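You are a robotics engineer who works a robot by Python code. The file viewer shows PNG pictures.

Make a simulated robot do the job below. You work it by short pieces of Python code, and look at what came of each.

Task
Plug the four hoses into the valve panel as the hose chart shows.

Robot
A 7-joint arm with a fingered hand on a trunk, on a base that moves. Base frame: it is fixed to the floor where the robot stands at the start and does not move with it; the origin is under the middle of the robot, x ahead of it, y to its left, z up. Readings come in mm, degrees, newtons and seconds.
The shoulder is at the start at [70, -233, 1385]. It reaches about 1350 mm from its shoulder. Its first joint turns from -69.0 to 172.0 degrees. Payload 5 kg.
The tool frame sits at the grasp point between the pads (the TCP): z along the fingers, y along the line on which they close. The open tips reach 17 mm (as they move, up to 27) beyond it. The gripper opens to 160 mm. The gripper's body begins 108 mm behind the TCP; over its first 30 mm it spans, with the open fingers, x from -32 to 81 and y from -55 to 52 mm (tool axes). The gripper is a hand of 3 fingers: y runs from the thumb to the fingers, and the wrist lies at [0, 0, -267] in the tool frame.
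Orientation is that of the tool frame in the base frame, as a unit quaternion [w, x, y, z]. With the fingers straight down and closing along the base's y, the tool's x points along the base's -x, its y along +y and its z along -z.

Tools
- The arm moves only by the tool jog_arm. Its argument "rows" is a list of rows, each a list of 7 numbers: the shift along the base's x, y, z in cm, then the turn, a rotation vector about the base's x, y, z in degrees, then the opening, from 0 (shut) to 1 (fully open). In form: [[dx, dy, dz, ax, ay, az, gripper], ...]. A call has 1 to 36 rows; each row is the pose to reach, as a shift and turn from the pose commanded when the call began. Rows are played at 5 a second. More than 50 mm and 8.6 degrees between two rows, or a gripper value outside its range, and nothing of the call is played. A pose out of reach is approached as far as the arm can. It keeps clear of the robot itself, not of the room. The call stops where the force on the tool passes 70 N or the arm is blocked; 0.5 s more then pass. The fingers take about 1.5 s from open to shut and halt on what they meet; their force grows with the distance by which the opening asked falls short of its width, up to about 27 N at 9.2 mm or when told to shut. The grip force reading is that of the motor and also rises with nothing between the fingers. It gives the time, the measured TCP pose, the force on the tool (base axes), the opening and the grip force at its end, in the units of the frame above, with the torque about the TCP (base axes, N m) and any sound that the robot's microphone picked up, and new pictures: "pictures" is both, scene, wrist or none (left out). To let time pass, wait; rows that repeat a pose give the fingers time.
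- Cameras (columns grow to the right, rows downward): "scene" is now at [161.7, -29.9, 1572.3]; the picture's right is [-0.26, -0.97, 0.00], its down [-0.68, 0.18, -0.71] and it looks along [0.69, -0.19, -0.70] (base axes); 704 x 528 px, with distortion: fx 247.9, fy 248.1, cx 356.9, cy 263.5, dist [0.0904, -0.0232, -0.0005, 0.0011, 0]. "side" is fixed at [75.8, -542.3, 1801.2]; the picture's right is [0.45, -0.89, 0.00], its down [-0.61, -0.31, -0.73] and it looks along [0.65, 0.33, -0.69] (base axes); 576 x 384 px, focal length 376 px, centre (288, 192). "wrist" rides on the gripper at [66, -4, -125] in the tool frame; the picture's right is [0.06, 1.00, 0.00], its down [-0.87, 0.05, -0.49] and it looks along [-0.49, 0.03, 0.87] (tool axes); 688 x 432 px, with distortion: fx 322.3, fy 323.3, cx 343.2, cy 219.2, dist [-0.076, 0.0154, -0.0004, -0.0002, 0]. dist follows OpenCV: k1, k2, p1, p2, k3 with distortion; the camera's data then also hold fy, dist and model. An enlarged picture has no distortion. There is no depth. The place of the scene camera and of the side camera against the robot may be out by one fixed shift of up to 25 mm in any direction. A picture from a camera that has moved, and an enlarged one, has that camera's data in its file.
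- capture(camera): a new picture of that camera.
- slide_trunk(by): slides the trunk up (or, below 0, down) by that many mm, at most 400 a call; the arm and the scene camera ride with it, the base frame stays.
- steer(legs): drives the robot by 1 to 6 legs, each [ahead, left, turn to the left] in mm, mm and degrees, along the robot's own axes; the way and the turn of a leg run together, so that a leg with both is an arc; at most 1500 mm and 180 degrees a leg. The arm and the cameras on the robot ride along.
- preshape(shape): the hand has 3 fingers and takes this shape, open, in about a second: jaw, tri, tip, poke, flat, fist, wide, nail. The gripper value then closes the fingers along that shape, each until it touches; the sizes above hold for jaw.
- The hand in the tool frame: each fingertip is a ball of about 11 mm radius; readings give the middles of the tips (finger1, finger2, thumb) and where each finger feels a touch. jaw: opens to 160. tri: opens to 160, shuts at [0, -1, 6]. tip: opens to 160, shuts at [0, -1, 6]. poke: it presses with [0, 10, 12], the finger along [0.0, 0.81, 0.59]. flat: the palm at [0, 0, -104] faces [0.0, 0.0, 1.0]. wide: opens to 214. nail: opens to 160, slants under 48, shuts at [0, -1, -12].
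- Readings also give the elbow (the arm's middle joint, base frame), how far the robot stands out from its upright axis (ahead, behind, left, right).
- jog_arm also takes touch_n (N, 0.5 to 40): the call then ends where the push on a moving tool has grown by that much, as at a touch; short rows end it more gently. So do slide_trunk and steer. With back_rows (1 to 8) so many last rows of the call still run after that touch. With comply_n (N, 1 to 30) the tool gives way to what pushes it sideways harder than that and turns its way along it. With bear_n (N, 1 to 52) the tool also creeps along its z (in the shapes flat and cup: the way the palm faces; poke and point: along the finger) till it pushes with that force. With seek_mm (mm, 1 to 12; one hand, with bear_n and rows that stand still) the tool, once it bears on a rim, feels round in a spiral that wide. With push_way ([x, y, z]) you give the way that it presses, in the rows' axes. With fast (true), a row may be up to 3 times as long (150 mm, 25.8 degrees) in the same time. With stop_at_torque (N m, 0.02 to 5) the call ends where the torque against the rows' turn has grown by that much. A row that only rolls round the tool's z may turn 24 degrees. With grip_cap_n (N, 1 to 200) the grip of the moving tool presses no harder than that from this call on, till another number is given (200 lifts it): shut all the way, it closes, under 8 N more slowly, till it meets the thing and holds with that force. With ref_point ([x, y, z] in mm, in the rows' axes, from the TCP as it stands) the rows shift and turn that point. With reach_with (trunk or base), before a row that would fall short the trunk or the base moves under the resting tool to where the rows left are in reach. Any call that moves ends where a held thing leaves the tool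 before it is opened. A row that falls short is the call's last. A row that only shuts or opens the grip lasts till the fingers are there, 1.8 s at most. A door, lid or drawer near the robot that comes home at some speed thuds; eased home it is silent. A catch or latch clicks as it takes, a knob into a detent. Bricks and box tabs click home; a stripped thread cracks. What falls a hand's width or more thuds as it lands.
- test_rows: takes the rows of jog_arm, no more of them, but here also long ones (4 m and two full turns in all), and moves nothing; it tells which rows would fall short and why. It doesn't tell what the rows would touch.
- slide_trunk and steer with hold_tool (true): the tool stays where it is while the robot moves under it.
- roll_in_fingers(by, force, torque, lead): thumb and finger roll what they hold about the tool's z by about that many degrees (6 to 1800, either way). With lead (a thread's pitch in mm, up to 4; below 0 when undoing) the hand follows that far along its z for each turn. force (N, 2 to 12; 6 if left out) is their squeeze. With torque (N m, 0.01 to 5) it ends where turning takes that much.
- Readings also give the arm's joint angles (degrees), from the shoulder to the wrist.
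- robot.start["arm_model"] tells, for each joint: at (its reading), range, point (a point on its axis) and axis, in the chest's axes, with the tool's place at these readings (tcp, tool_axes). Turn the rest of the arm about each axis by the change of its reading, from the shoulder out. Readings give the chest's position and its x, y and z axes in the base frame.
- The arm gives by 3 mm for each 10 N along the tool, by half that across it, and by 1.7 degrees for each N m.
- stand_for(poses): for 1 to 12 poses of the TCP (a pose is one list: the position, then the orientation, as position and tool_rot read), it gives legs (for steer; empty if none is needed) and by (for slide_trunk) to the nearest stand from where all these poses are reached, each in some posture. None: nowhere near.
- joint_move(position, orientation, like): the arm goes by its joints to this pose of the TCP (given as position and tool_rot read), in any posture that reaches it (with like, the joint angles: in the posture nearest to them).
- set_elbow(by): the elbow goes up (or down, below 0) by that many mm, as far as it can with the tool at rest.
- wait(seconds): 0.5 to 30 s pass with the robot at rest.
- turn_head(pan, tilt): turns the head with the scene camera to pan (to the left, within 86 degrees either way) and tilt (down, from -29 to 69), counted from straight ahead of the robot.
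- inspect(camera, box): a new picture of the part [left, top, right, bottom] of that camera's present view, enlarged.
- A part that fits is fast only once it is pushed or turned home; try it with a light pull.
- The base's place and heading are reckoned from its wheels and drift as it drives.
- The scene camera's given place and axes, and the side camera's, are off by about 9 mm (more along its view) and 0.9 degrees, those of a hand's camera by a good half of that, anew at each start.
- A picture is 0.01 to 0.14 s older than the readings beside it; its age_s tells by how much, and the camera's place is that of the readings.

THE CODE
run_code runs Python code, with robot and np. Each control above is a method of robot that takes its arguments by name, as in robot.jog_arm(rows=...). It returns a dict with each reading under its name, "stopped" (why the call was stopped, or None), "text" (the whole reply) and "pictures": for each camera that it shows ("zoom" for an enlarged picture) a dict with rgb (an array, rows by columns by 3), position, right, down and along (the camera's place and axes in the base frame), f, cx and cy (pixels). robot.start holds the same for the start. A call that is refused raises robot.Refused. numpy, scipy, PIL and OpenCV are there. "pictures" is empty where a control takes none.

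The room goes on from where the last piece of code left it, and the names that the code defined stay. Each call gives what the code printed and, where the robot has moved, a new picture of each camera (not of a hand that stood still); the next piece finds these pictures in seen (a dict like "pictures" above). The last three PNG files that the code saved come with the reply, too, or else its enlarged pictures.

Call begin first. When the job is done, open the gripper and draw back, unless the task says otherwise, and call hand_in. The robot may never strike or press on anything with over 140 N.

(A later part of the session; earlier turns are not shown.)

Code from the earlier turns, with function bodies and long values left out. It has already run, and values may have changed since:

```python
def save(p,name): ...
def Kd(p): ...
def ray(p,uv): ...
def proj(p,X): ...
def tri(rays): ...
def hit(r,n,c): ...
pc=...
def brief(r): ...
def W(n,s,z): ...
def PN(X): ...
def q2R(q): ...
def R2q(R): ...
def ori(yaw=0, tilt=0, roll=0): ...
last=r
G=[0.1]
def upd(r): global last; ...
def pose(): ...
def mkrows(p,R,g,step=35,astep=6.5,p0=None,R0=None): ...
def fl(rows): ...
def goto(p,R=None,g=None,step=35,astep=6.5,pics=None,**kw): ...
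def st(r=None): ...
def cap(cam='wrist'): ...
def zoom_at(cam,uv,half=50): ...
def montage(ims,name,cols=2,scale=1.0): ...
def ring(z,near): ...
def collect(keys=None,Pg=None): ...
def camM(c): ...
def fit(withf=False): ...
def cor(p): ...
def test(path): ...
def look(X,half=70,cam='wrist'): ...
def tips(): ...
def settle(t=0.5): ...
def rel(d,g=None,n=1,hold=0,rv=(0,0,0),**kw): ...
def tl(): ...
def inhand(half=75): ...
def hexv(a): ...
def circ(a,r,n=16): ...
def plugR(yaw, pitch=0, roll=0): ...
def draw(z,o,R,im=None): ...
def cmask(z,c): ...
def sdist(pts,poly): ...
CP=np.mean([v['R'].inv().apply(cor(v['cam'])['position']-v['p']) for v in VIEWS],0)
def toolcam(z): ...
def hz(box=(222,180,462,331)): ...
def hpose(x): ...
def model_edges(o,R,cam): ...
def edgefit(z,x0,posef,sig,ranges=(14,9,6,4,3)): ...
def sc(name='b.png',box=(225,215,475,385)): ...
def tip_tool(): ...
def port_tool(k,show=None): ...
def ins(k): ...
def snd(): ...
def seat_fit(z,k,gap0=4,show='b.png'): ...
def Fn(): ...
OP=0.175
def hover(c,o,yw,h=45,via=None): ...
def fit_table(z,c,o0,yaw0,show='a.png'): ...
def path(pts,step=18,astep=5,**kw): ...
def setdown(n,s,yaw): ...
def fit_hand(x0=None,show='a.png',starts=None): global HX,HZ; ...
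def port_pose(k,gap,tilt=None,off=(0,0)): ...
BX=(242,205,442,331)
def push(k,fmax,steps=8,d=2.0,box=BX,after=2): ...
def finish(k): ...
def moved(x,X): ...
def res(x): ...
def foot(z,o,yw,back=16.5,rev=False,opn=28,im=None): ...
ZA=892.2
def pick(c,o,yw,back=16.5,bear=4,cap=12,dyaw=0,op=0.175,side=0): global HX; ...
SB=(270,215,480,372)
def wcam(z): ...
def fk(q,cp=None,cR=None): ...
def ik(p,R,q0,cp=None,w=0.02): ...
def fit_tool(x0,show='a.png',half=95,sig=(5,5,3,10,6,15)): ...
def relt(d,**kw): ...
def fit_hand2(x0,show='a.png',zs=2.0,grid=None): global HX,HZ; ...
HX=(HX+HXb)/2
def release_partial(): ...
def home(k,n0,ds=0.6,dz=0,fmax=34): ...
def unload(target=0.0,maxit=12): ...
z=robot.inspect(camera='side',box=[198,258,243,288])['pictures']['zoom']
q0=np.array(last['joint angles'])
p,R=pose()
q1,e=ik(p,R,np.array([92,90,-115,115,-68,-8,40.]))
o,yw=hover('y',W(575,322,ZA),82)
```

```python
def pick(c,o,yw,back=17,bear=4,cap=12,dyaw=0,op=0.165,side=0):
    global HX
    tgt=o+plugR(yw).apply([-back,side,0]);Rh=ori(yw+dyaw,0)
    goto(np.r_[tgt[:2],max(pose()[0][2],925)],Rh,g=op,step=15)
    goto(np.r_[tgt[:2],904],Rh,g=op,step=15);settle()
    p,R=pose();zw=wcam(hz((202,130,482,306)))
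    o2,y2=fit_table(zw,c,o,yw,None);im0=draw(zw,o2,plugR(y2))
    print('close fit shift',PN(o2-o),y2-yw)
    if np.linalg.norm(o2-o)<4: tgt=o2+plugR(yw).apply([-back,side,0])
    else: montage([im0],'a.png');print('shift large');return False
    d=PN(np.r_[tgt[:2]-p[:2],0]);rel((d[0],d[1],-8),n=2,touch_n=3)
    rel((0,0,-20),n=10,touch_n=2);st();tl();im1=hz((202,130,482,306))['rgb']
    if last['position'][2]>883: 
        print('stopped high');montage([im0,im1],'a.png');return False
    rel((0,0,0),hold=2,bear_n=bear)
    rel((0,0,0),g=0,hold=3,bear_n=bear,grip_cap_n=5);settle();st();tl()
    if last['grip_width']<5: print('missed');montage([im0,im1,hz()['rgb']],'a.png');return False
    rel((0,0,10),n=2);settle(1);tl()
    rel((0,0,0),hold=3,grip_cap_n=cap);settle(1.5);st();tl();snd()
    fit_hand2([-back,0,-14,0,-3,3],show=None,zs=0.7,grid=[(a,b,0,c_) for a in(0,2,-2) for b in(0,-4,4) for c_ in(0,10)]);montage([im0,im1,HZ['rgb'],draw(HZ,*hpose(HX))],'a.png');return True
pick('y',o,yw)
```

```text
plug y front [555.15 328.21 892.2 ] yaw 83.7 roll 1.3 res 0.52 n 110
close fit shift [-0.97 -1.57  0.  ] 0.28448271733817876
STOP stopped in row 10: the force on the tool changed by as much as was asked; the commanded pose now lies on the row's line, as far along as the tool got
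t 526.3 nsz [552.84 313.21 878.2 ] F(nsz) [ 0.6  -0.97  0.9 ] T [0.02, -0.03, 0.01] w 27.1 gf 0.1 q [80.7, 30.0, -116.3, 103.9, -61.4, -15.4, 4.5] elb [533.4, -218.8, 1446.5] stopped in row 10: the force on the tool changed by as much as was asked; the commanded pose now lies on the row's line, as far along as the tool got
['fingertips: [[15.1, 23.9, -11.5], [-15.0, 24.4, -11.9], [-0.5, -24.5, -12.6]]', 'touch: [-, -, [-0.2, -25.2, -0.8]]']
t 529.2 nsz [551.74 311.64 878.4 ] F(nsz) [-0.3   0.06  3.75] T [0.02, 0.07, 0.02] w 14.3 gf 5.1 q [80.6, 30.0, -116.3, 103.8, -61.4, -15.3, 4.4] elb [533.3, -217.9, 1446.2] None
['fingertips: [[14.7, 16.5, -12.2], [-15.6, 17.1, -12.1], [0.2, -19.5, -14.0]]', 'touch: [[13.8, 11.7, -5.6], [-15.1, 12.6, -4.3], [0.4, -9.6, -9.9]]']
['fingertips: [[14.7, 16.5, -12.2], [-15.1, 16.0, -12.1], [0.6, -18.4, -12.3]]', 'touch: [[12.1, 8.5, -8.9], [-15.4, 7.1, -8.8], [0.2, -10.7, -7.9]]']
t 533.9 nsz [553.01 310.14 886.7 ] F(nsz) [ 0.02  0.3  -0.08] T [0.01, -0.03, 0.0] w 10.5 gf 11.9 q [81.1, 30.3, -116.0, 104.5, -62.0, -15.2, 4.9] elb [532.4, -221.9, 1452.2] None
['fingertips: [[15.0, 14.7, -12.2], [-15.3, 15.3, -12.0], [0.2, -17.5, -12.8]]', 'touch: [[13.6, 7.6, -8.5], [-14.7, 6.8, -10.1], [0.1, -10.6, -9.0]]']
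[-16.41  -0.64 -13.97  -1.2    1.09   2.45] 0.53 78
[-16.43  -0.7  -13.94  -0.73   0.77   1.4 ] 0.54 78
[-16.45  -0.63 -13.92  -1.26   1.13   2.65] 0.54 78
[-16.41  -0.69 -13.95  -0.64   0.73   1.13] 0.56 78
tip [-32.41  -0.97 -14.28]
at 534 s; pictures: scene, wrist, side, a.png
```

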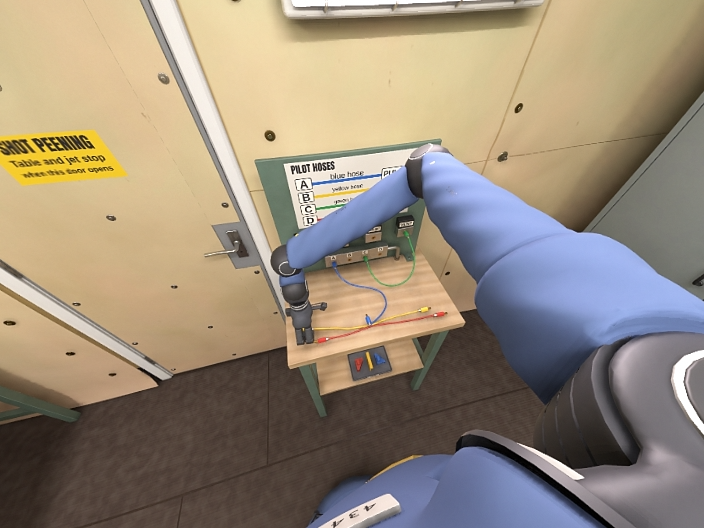

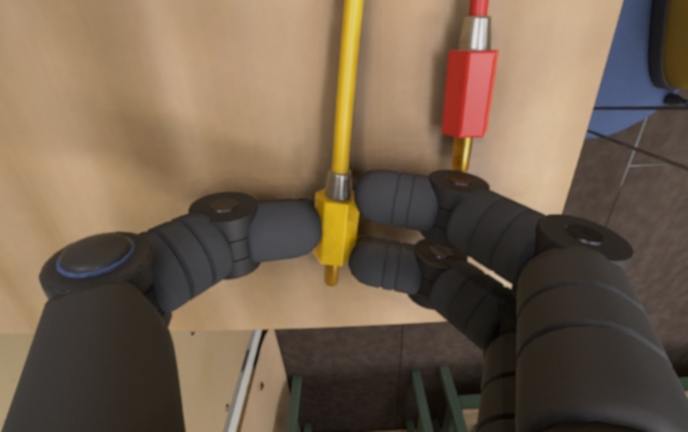

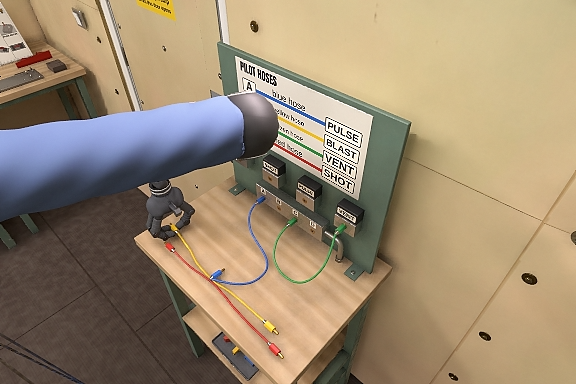

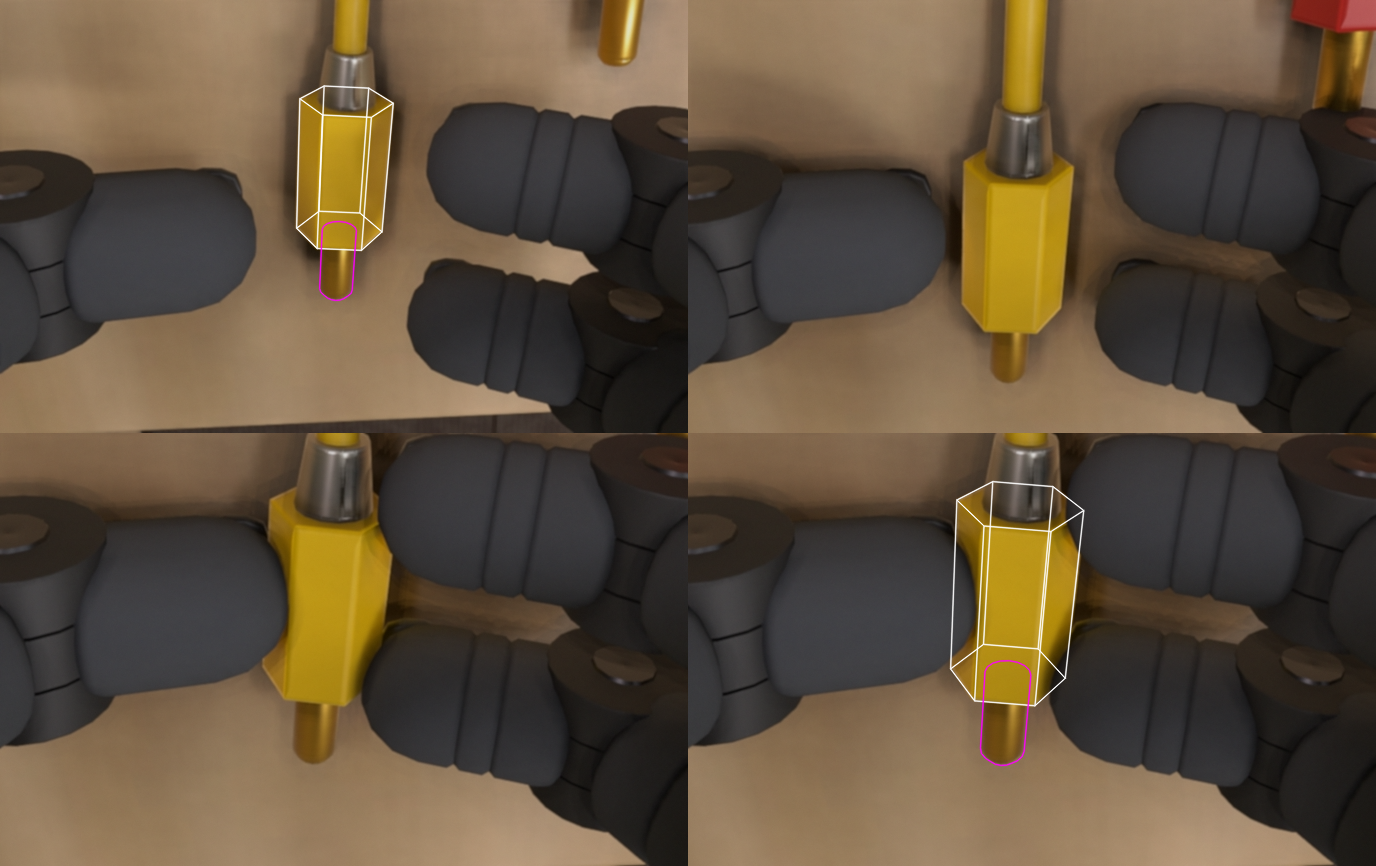

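```python
path([(W(545,305,930),ori(82,0)),(W(490,288,985),ori(85,0))],step=9);settle();st();tl();sc('a.png',SB)
path([(W(460,262,1070),ori(85,0))],step=9);settle();st();tl();sc('b.png',SB)
```

```text
t 537.7 nsz [489.12 289.54 986.3 ] F(nsz) [ 0.35 -0.11 -0.49] T [0.02, 0.0, 0.02] w 8.8 gf 12.3 q [87.1, 33.8, -113.6, 119.7, -69.2, -14.6, 15.2] elb [526.3, -250.4, 1506.5] None
['fingertips: [[15.0, 14.7, -12.2], [-14.7, 13.5, -11.9], [0.4, -15.7, -14.3]]', 'touch: [[12.1, 7.3, -3.9], [-15.2, 6.9, -7.1], [-1.4, -8.2, -5.0]]']
t 540.8 nsz [ 458.55  261.46 1069.4 ] F(nsz) [ 0.08 -0.18 -0.34] T [0.01, 0.0, 0.01] w 8.8 gf 11.2 q [95.4, 36.9, -113.5, 129.3, -71.4, -9.2, 21.0] elb [511.1, -276.7, 1572.9] None
['fingertips: [[15.0, 14.7, -12.2], [-14.7, 13.5, -11.9], [0.4, -15.7, -14.3]]', 'touch: [[11.2, 7.4, -3.1], [-14.8, 7.5, -7.4], [-1.8, -7.7, -5.1]]']
at 541 s; pictures: scene, wrist, side, a.png, b.png
```

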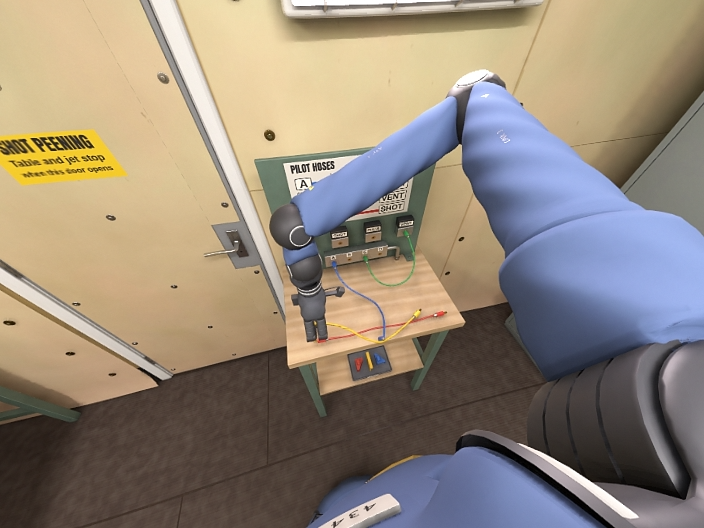

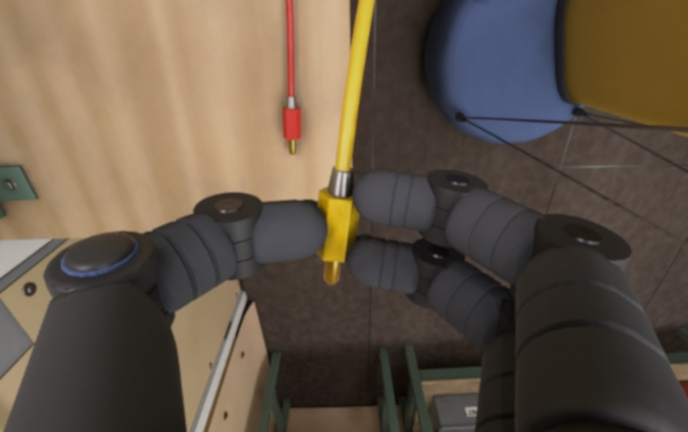

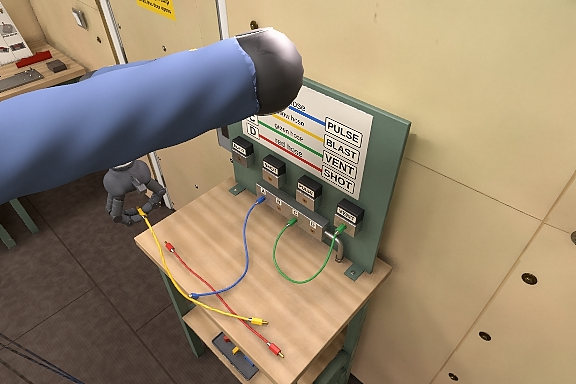

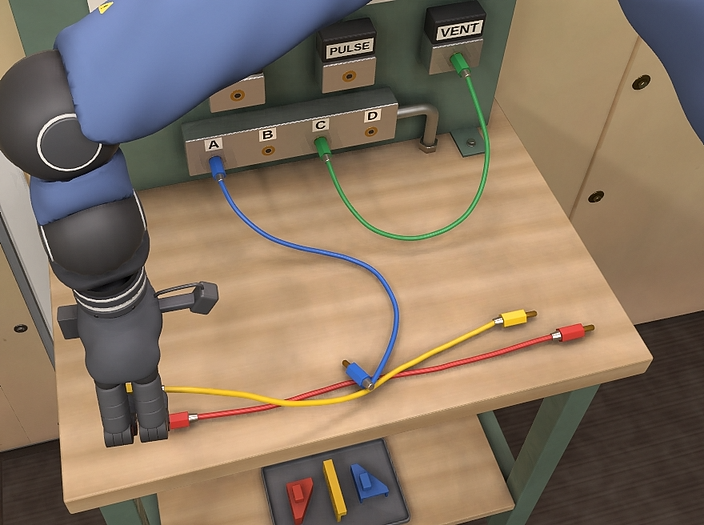

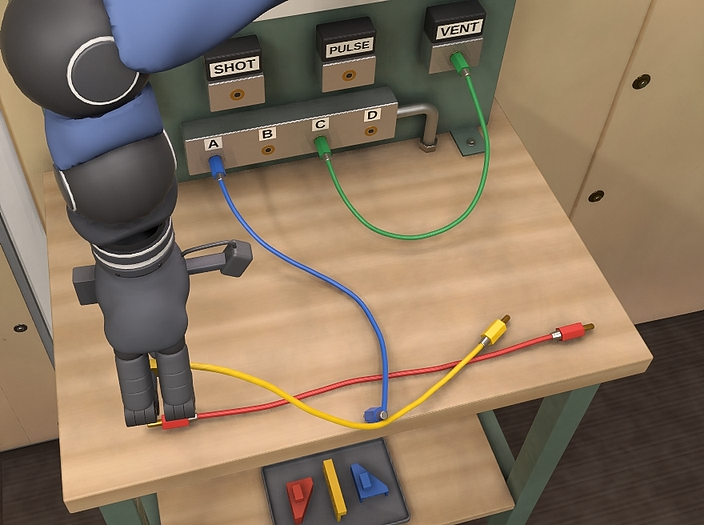

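```python
fit_hand2([-17,0,-9,0,6,3],zs=3,grid=[(a,0,b,c_) for a in(0,2,-2) for b in(0,-5,5) for c_ in(0,10,-10)])
z=robot.inspect(camera='side',box=[160,270,250,330])['pictures']['zoom'];save(z,'b.png')
z=robot.inspect(camera='side',box=[110,190,170,230])['pictures']['zoom'];save(z,'c.png')
```

```text
[-16.88  -0.41 -11.49  -3.13   3.61   0.77] 0.09 67
[-16.79  -0.4  -11.6   -3.16   3.49   0.83] 0.11 67
[-17.03  -0.4  -11.33  -3.16   3.69   0.79] 0.15 67
[-16.94  -0.4  -11.41  -3.15   3.59   0.84] 0.19 67
tip [-32.83  -1.28 -12.5 ]
at 541 s; pictures: a.png, b.png, c.png
```

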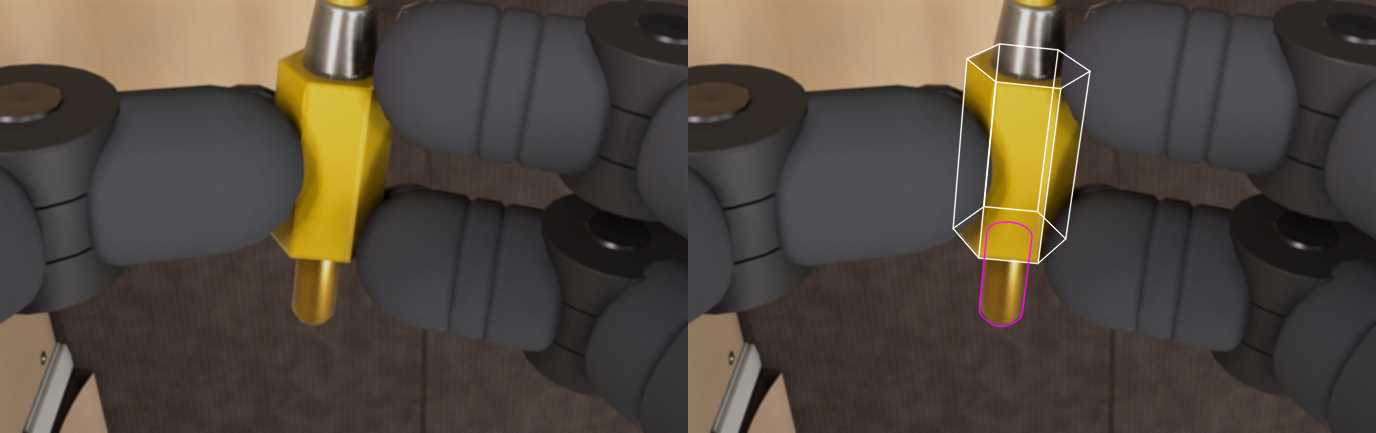

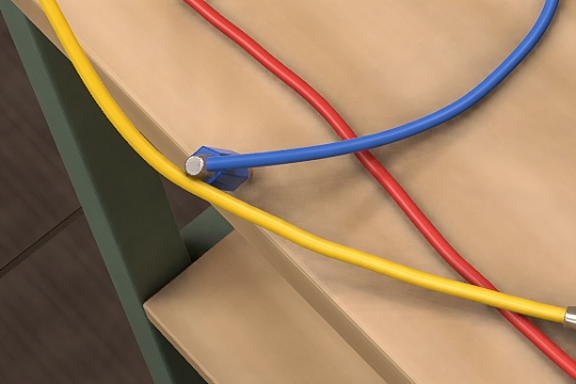

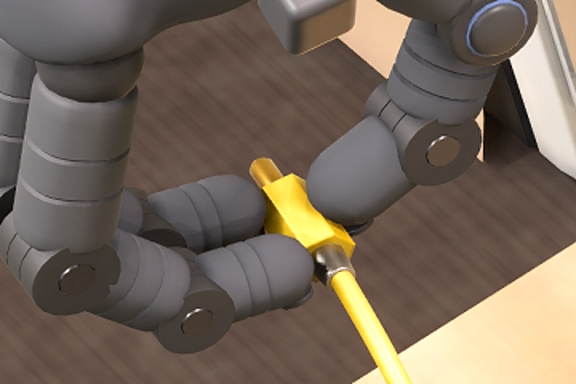

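```python
path([(W(500,240,1100),ori(75,0)),(W(590,225,1095),ori(50,0))],step=9,astep=3);settle();st();tl();sc('a.png',SB)
z=robot.inspect(camera='side',box=[160,220,310,340])['pictures']['zoom'];save(z,'b.png')
```

```text
t 545.5 nsz [ 592.11  226.02 1097.9 ] F(nsz) [ 0.15  0.05 -0.31] T [-0.03, -0.04, 0.01] w 8.8 gf 12.0 q [96.7, 42.7, -111.3, 116.6, -72.9, -3.8, 38.6] elb [475.2, -322.6, 1590.9] None
['fingertips: [[15.0, 14.7, -12.2], [-14.7, 13.5, -11.9], [0.4, -15.7, -14.3]]', 'touch: [[12.1, 6.8, -3.1], [-15.4, 6.8, -7.1], [-1.3, -8.3, -5.3]]']
at 546 s; pictures: scene, wrist, side, a.png, b.png
```

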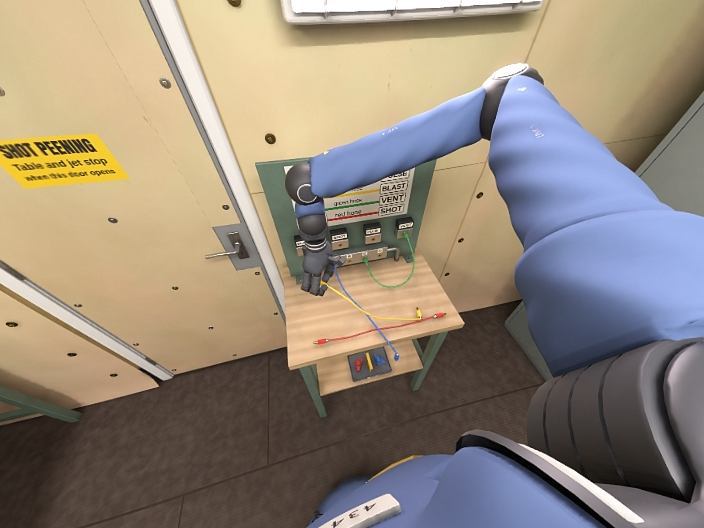

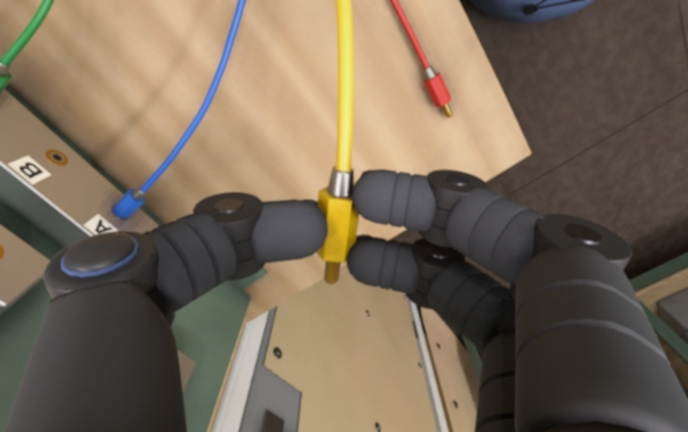

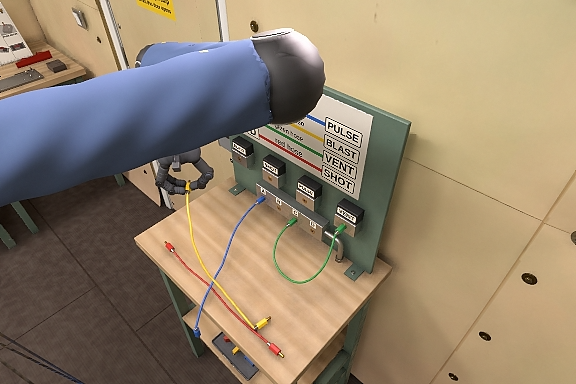

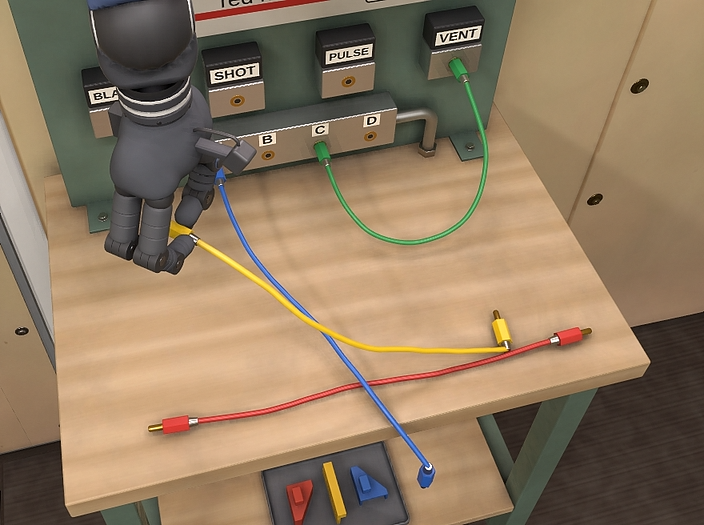

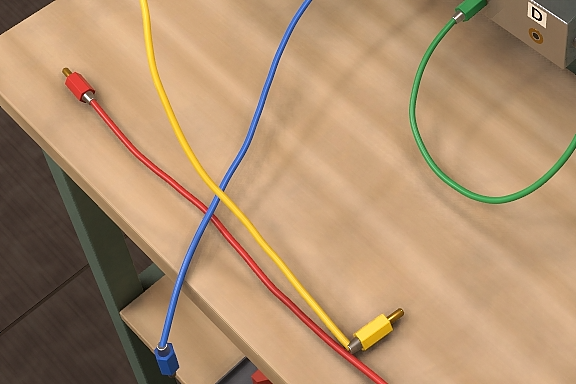

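```python
HX=np.array([-16.9,-0.4,-11.4,-3.1,3.6,0.8])
path([(W(690,245,1070),ori(15,0)),port_pose('BLAST',30,tilt=0)],step=8,astep=3);settle();st();tl()
fit_hand2(HX,zs=1.5,grid=[(0,0,0,0),(1,0,2,0),(-1,0,-2,0),(0,2,0,8),(0,-2,0,-8)])
goto(*port_pose('BLAST',15,tilt=0),step=5);settle();st()
Y=port_tool('BLAST','b.png');sc('c.png',SB)
```

```text
t 551.6 nsz [ 748.84  265.45 1042.3 ] F(nsz) [0.26 0.12 0.11] T [0.0, -0.01, -0.01] w 8.8 gf 11.8 q [93.0, 34.2, -112.4, 90.2, -69.2, 2.2, 69.0] elb [524.6, -250.0, 1556.6] None
['fingertips: [[15.0, 14.7, -12.2], [-14.7, 13.5, -11.9], [0.4, -15.7, -14.3]]', 'touch: [[12.3, 7.2, -2.8], [-14.5, 7.1, -7.4], [-1.8, -8.1, -5.2]]']
[-15.37  -0.04 -13.77  -2.84   4.52   2.69] 0.34 33
[-16.12  -0.06 -12.84  -2.55   5.13   1.77] 0.35 33
[-16.11  -0.06 -12.84  -2.57   5.08   1.82] 0.40 33
[-16.37  -0.04 -11.95  -2.12   1.95   0.98] 0.53 34
tip [-31.3   -0.83 -15.03]
t 553.9 nsz [ 764.05  266.86 1050.  ] F(nsz) [-0.27 -0.07 -0.14] T [0.0, -0.03, 0.03] w 7.2 gf 12.4 q [93.2, 33.6, -112.1, 87.9, -69.7, 3.3, 67.8] elb [530.5, -249.5, 1564.2] None
seen-pred nsz [0.   0.96 0.81] ring dia 17.55  port-tip nsz [16.04  0.17 -2.44]
at 554 s; pictures: scene, wrist, side, a.png, b.png, c.png
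```

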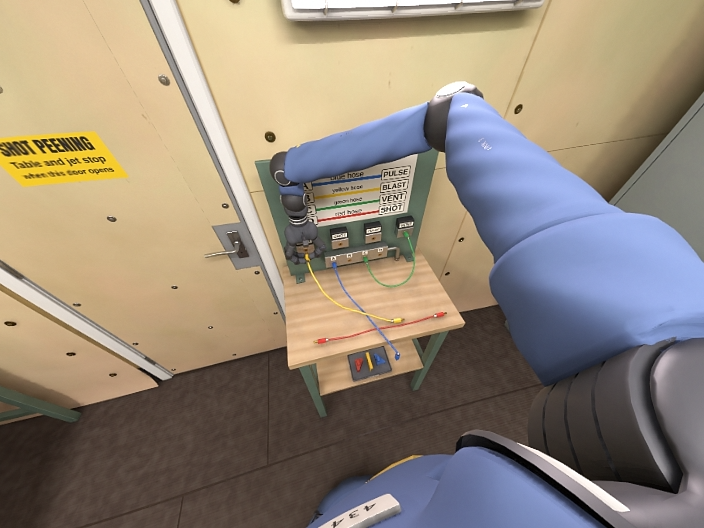

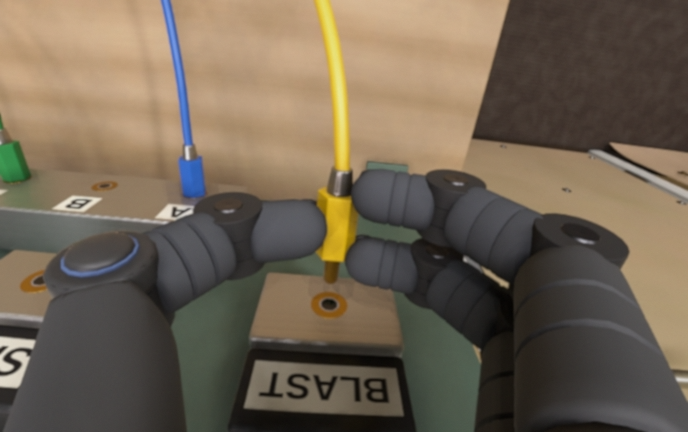

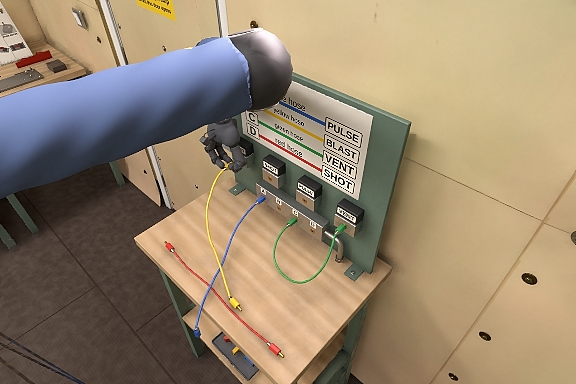

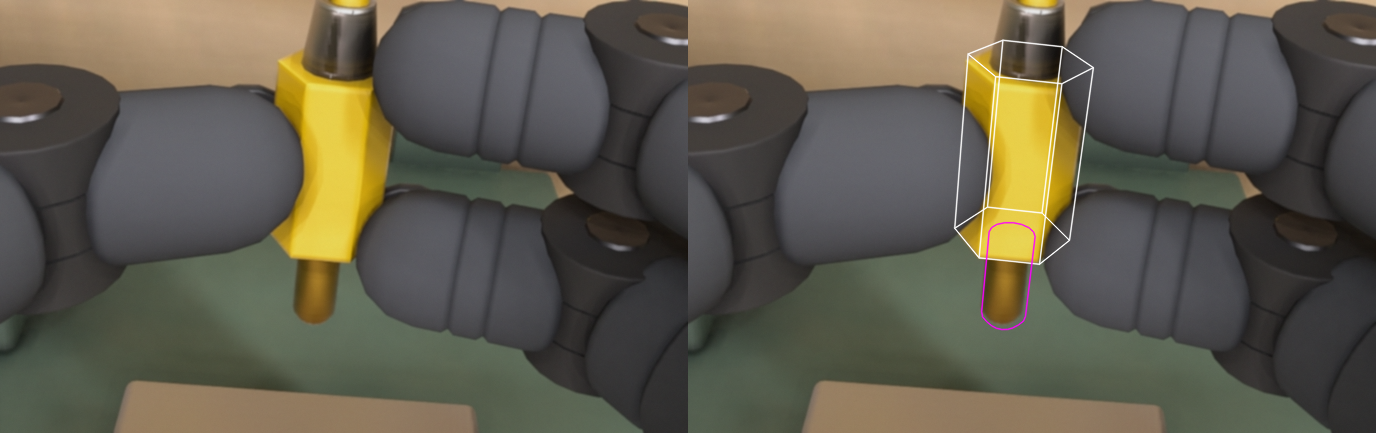

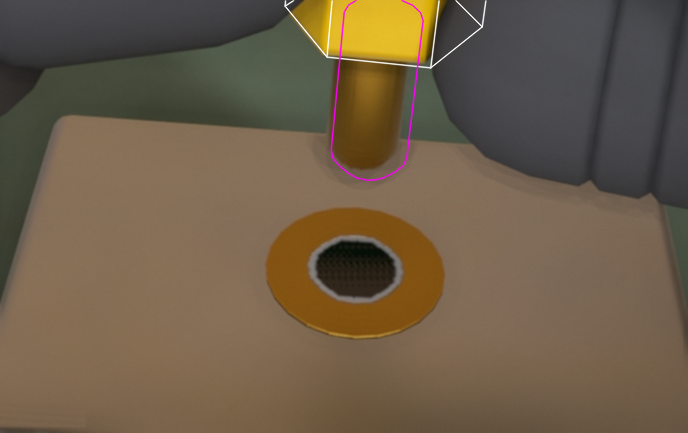

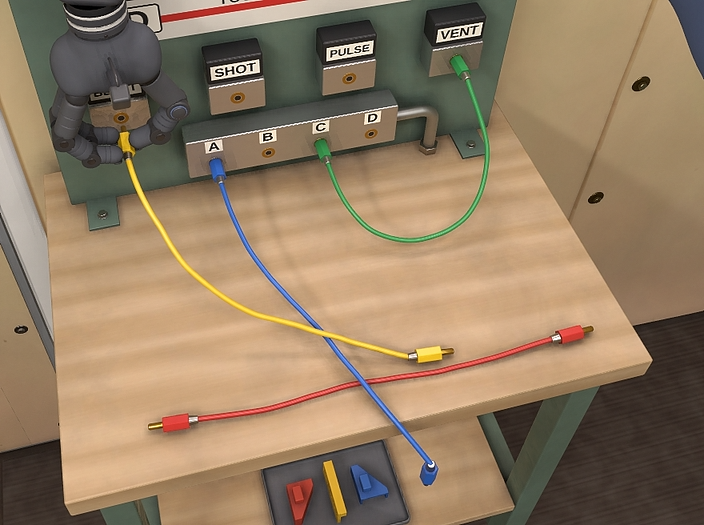

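```python
tl()
fit_hand2([-17.5,-0.6,-10.5,-3,3,1],zs=1.5,grid=[(0,0,0,0),(1,0,2,0),(-1,0,-2,0),(0,2,0,8),(0,-2,0,-8),(-1,0,0,0)])
Y=port_tool('BLAST')
zr=robot.inspect(camera='side',box=[220,120,380,280])['pictures']['zoom']
def side_view(k,Y):
    p,R=pose();Yw=p+R.apply(Y)
    o1,v1=ray(zr,pc[k]);off=Yw-(o1+((Yw-o1)@v1)*v1);print('side offset',off)
    c=dict(cap('side'));c['position']=c['position']+off
    z=dict(zoom_at('side',proj(c,p+R.apply(tip_tool())),24));z['position']=z['position']+off
    o_,R_=hpose(HX);montage([z['rgb'],draw(z,p+R.apply(o_),R*R_)],'b.png',scale=1.2);return z
zs2=side_view('BLAST',Y)
```

```text
['fingertips: [[15.3, 13.9, -11.4], [-15.3, 13.0, -12.5], [0.0, -16.9, -12.9]]', 'touch: [[11.6, 7.0, -2.8], [-14.5, 6.4, -7.4], [-2.0, -7.9, -5.0]]']
[-14.76  -0.32 -13.75  -2.87   3.21   3.15] 0.46 37
[-16.86  -0.42 -11.17  -2.33   3.05   0.68] 0.48 37
[-15.03  -0.36 -13.38  -2.83   3.39   2.68] 0.46 36
[-15.01  -0.34 -13.39  -2.76   3.4    2.63] 0.47 36
tip [-30.72  -1.12 -14.65]
seen-pred nsz [-0.    0.96  0.81] ring dia 17.56  port-tip nsz [16.6   0.49 -2.06]
side offset [ 5.46  9.93 13.04]
at 554 s; pictures: a.png, b.png
```

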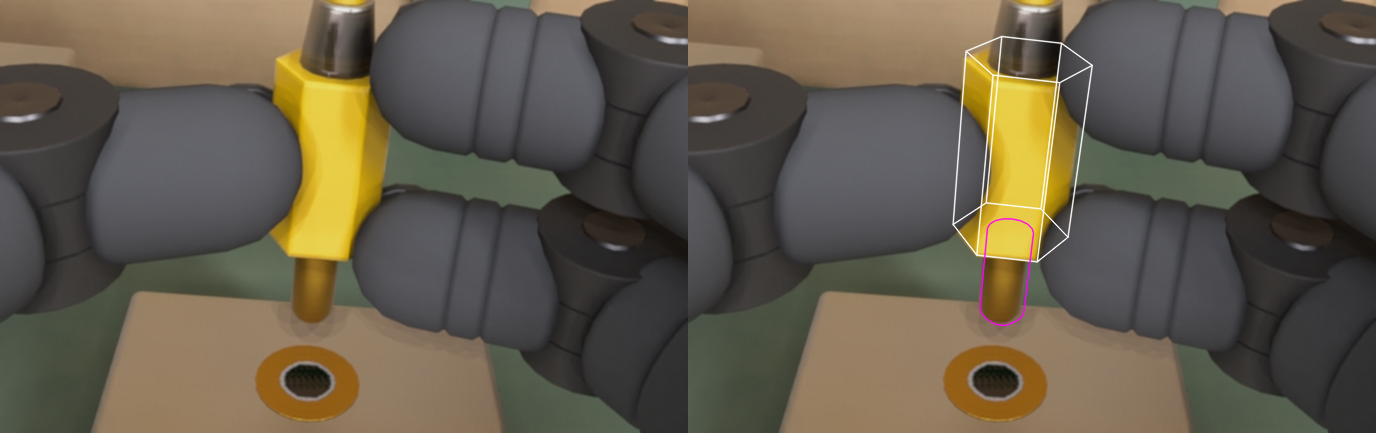

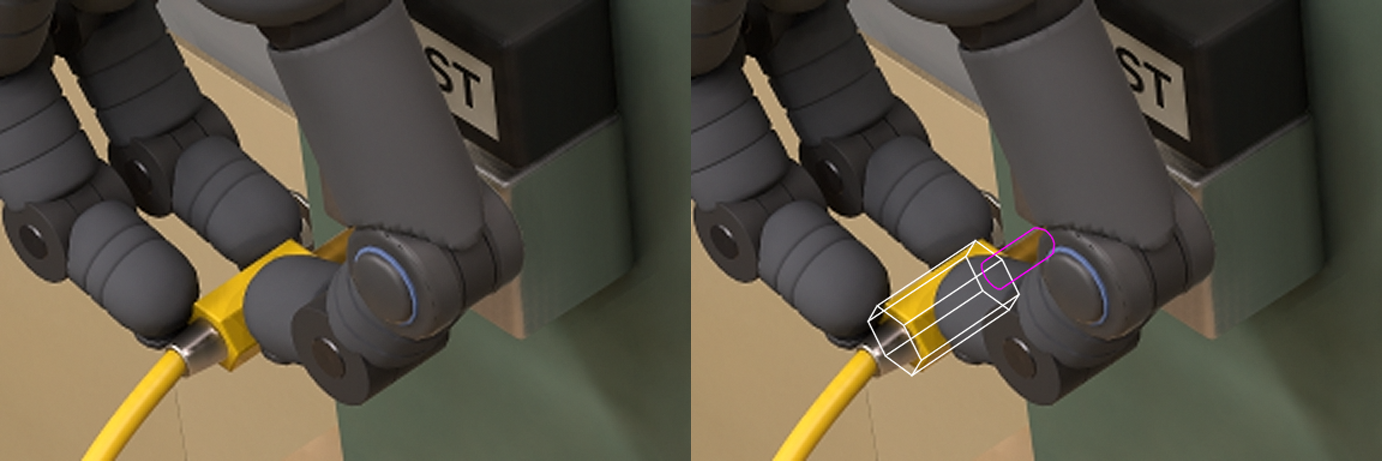

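```python
p,R=pose();u=(HX[:3]-CP)/np.linalg.norm(HX[:3]-CP)
J=(proj(zs2,p+R.apply(HX[:3]+u))-proj(zs2,p+R.apply(HX[:3])));t=J@(np.array([8,-3])/1.2)/(J@J);print(J,t)
HX[:3]+=u*t;print(HX)
Y=port_tool('BLAST');d=PN(R.apply(Y-tip_tool()))
rel((d[0]-5,d[1],d[2]),n=4,touch_n=2);settle();st();ins('BLAST');za=hz(BX)
rel((9,0,0),n=9,touch_n=2);settle();st();ins('BLAST');tl();zb=hz(BX)
montage([za['rgb'],zb['rgb']],'a.png')
```

```text
[1.87 1.35] 1.710862772283155
[-15.74  -0.3  -12.35  -2.87   3.21   3.15]
seen-pred nsz [0.   0.95 0.82] ring dia 17.56  port-tip nsz [15.63  0.42 -0.65]
t 555.5 nsz [ 774.74  266.65 1049.2 ] F(nsz) [-0.46  0.09 -0.15] T [0.0, -0.01, -0.02] w 7.2 gf 12.3 q [93.1, 33.1, -112.1, 86.1, -69.7, 3.8, 66.6] elb [530.4, -246.0, 1557.6] None
tip rel port [-4.94  0.32  0.67]
STOP stopped in row 7: the force on the tool changed by as much as was asked; the commanded pose now lies on the row's line, as far along as the tool got
t 558.0 nsz [ 779.13  267.3  1049.7 ] F(nsz) [-0.57 -0.12  0.2 ] T [0.02, -0.07, 0.03] w 7.0 gf 11.5 q [93.0, 32.9, -112.0, 85.2, -69.7, 4.0, 66.1] elb [531.0, -244.6, 1560.4] None
tip rel port [-0.55  0.98  1.17]
['fingertips: [[15.3, 13.9, -11.4], [-15.3, 13.0, -12.5], [0.0, -16.9, -12.9]]', 'touch: [[12.2, 7.4, -3.0], [-14.6, 6.1, -6.3], [-1.4, -8.1, -5.3]]']
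at 558 s; pictures: scene, wrist, side, a.png
```

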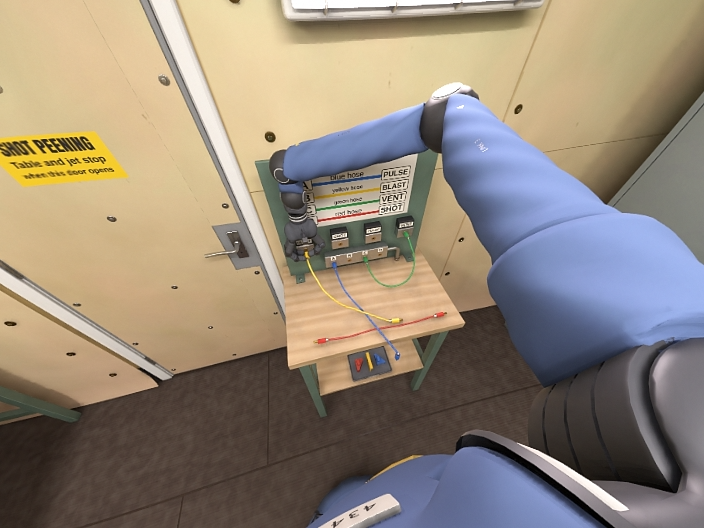

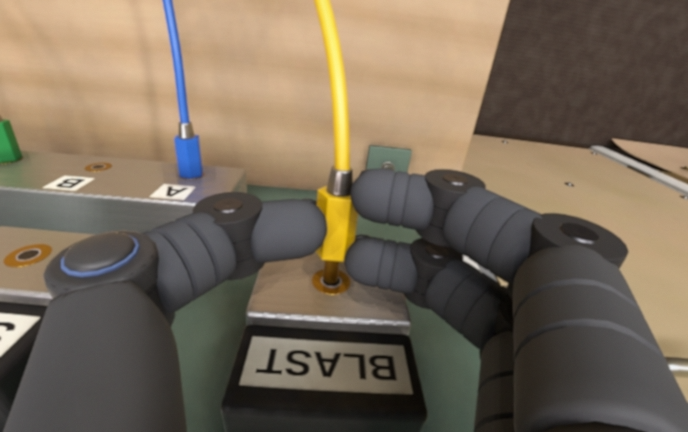

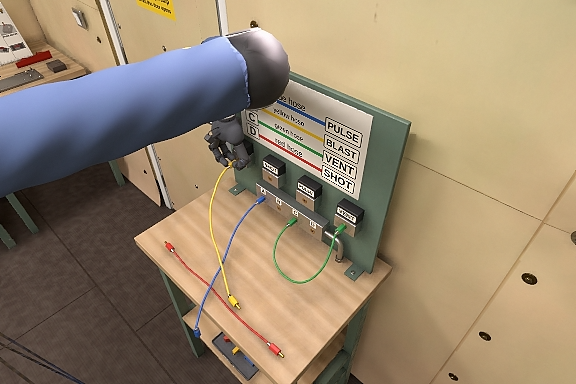

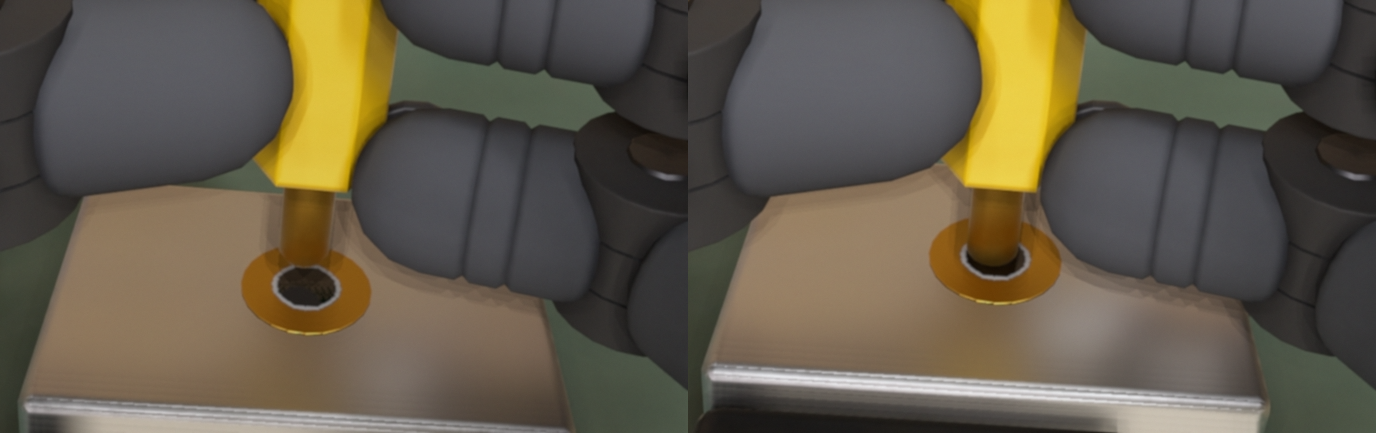

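```python
rel((-0.7,0.2,1.5),n=2,hold=1);za=hz(BX)
rel((6,0,0),n=6,touch_n=2);settle();st();ins('BLAST');tl();zb=hz(BX)
montage([za['rgb'],zb['rgb']],'a.png')
```

```text
STOP stopped in row 6: the force on the tool changed by as much as was asked; the commanded pose now lies on the row's line, as far along as the tool got
t 561.1 nsz [ 783.63  268.3  1052.1 ] F(nsz) [ 0.15 -0.13  0.1 ] T [0.0, -0.01, 0.04] w 6.8 gf 11.9 q [93.0, 32.7, -111.9, 84.8, -69.9, 4.2, 65.8] elb [533.3, -240.5, 1557.8] None
tip rel port [3.95 1.98 3.57]
['fingertips: [[15.3, 13.9, -11.4], [-15.0, 13.9, -11.6], [0.0, -16.9, -12.9]]', 'touch: [[12.2, 7.2, -2.2], [-14.7, 6.0, -8.3], [-1.4, -8.5, -4.5]]']
at 561 s; pictures: scene, wrist, side, a.png
```

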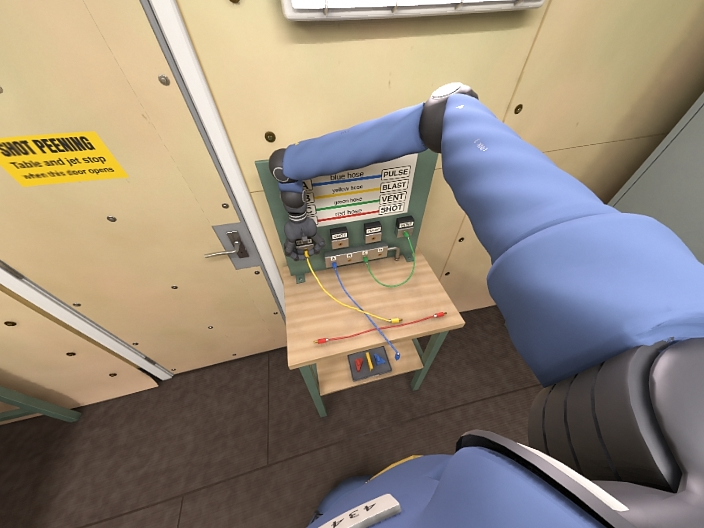

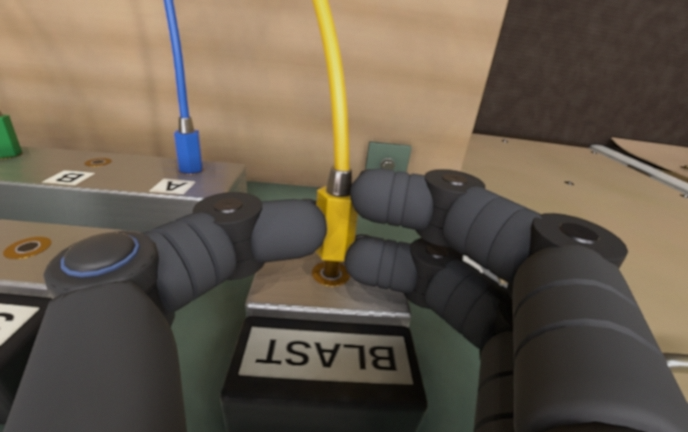

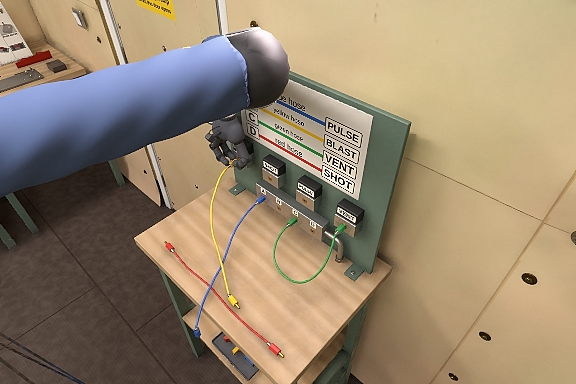

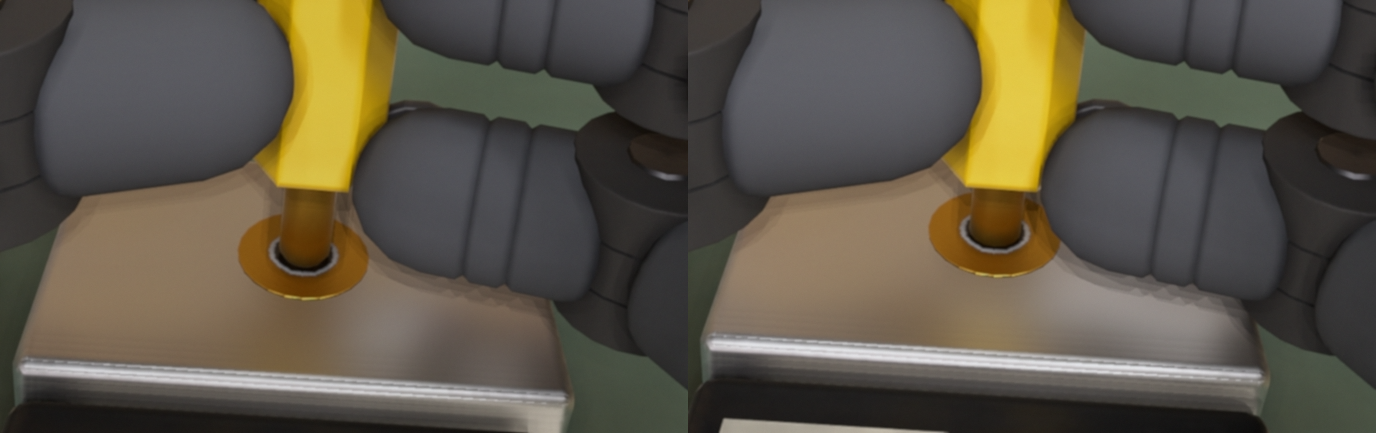

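```python
push('BLAST',10.5,steps=7,d=2)
```

```text
n 784.3 s 267.5 z 1050.6 F [-3.28 -0.23  1.07] T [-0.04, -0.06, -0.05] w 6.8 ['touch: [[12.0, 6.6, -3.2], [-15.3, 6.0, -7.1], [-2.1, -8.1, -5.3]]']
n 784.6 s 267.1 z 1050.8 F [-4.92 -0.7   0.61] T [-0.01, -0.05, -0.02] w 6.8 ['touch: [[11.9, 7.4, -3.8], [-15.0, 5.2, -7.5], [-2.2, -7.8, -4.2]]']
n 787.6 s 267.2 z 1051.7 F [-4.87 -0.44  0.34] T [-0.02, -0.08, 0.03] w 6.8 ['touch: [[12.9, 7.3, -4.3], [-17.0, 7.6, -8.2], [-3.0, -8.2, -5.1]]']
n 788.5 s 267.3 z 1050.7 F [-8.28 -0.24  0.39] T [0.0, -0.1, 0.08] w 6.8 ['touch: [[12.1, 7.0, -3.7], [-19.3, 11.4, -10.4], [-1.8, -7.2, -4.8]]']
n 789.0 s 267.1 z 1050.7 F [-14.58   0.16   1.  ] T [-0.04, -0.16, 0.16] w 6.8 ['touch: [[12.3, 7.5, -3.8], [-20.7, 12.6, -10.9], [-1.7, -8.1, -5.4]]']
at 566 s; pictures: scene, wrist, side, a.png
```

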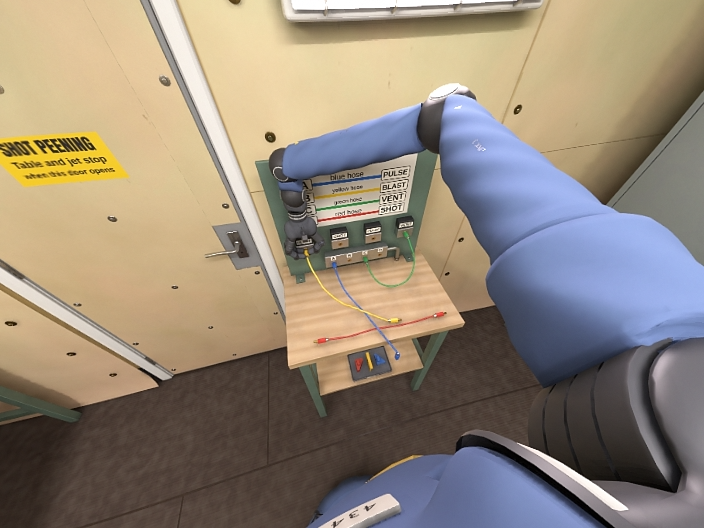

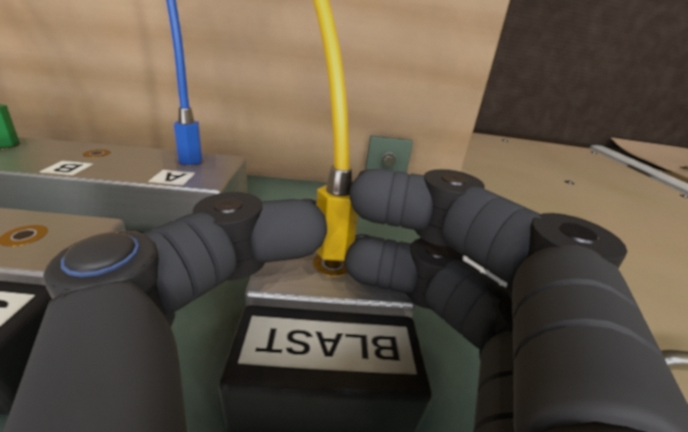

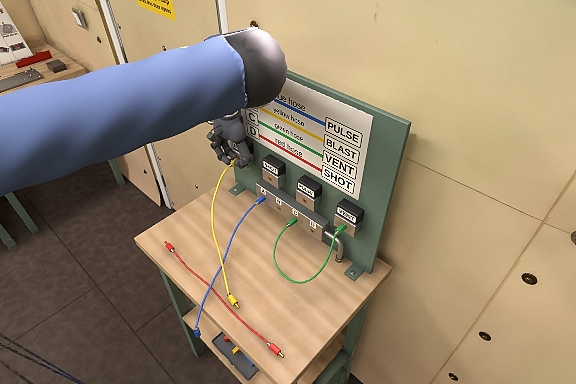

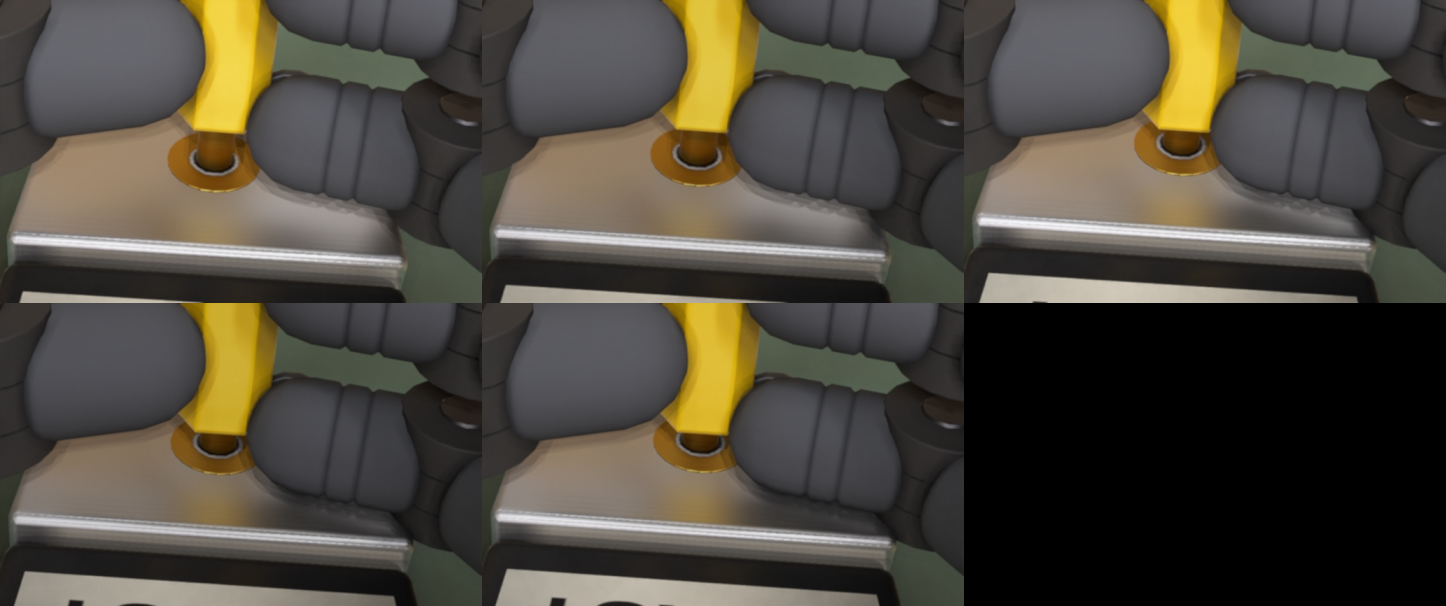

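```python
rel((-2,0,0),n=2,hold=1);release_partial()
```

```text
t 567.1 nsz [ 788.43  267.2  1050.8 ] F(nsz) [-2.94  0.29  0.76] T [-0.04, -0.07, 0.16] w 6.8 gf 12.3 q [92.9, 32.6, -111.8, 84.0, -70.0, 4.3, 65.2] elb [533.7, -238.4, 1557.9] None
t 570.2 nsz [ 788.95  266.83 1052.1 ] F(nsz) [-2.89  1.    0.42] T [-0.07, -0.03, 0.07] w 26.5 gf 0.1 q [92.9, 32.5, -111.8, 83.9, -70.0, 4.4, 65.2] elb [533.7, -238.4, 1557.9] None
['fingertips: [[15.5, 24.2, -10.5], [-15.1, 23.6, -12.1], [0.5, -25.2, -13.4]]', 'touch: [-, [-24.8, 25.8, -12.3], -]']
at 570 s; pictures: scene, wrist, side, c.png
```

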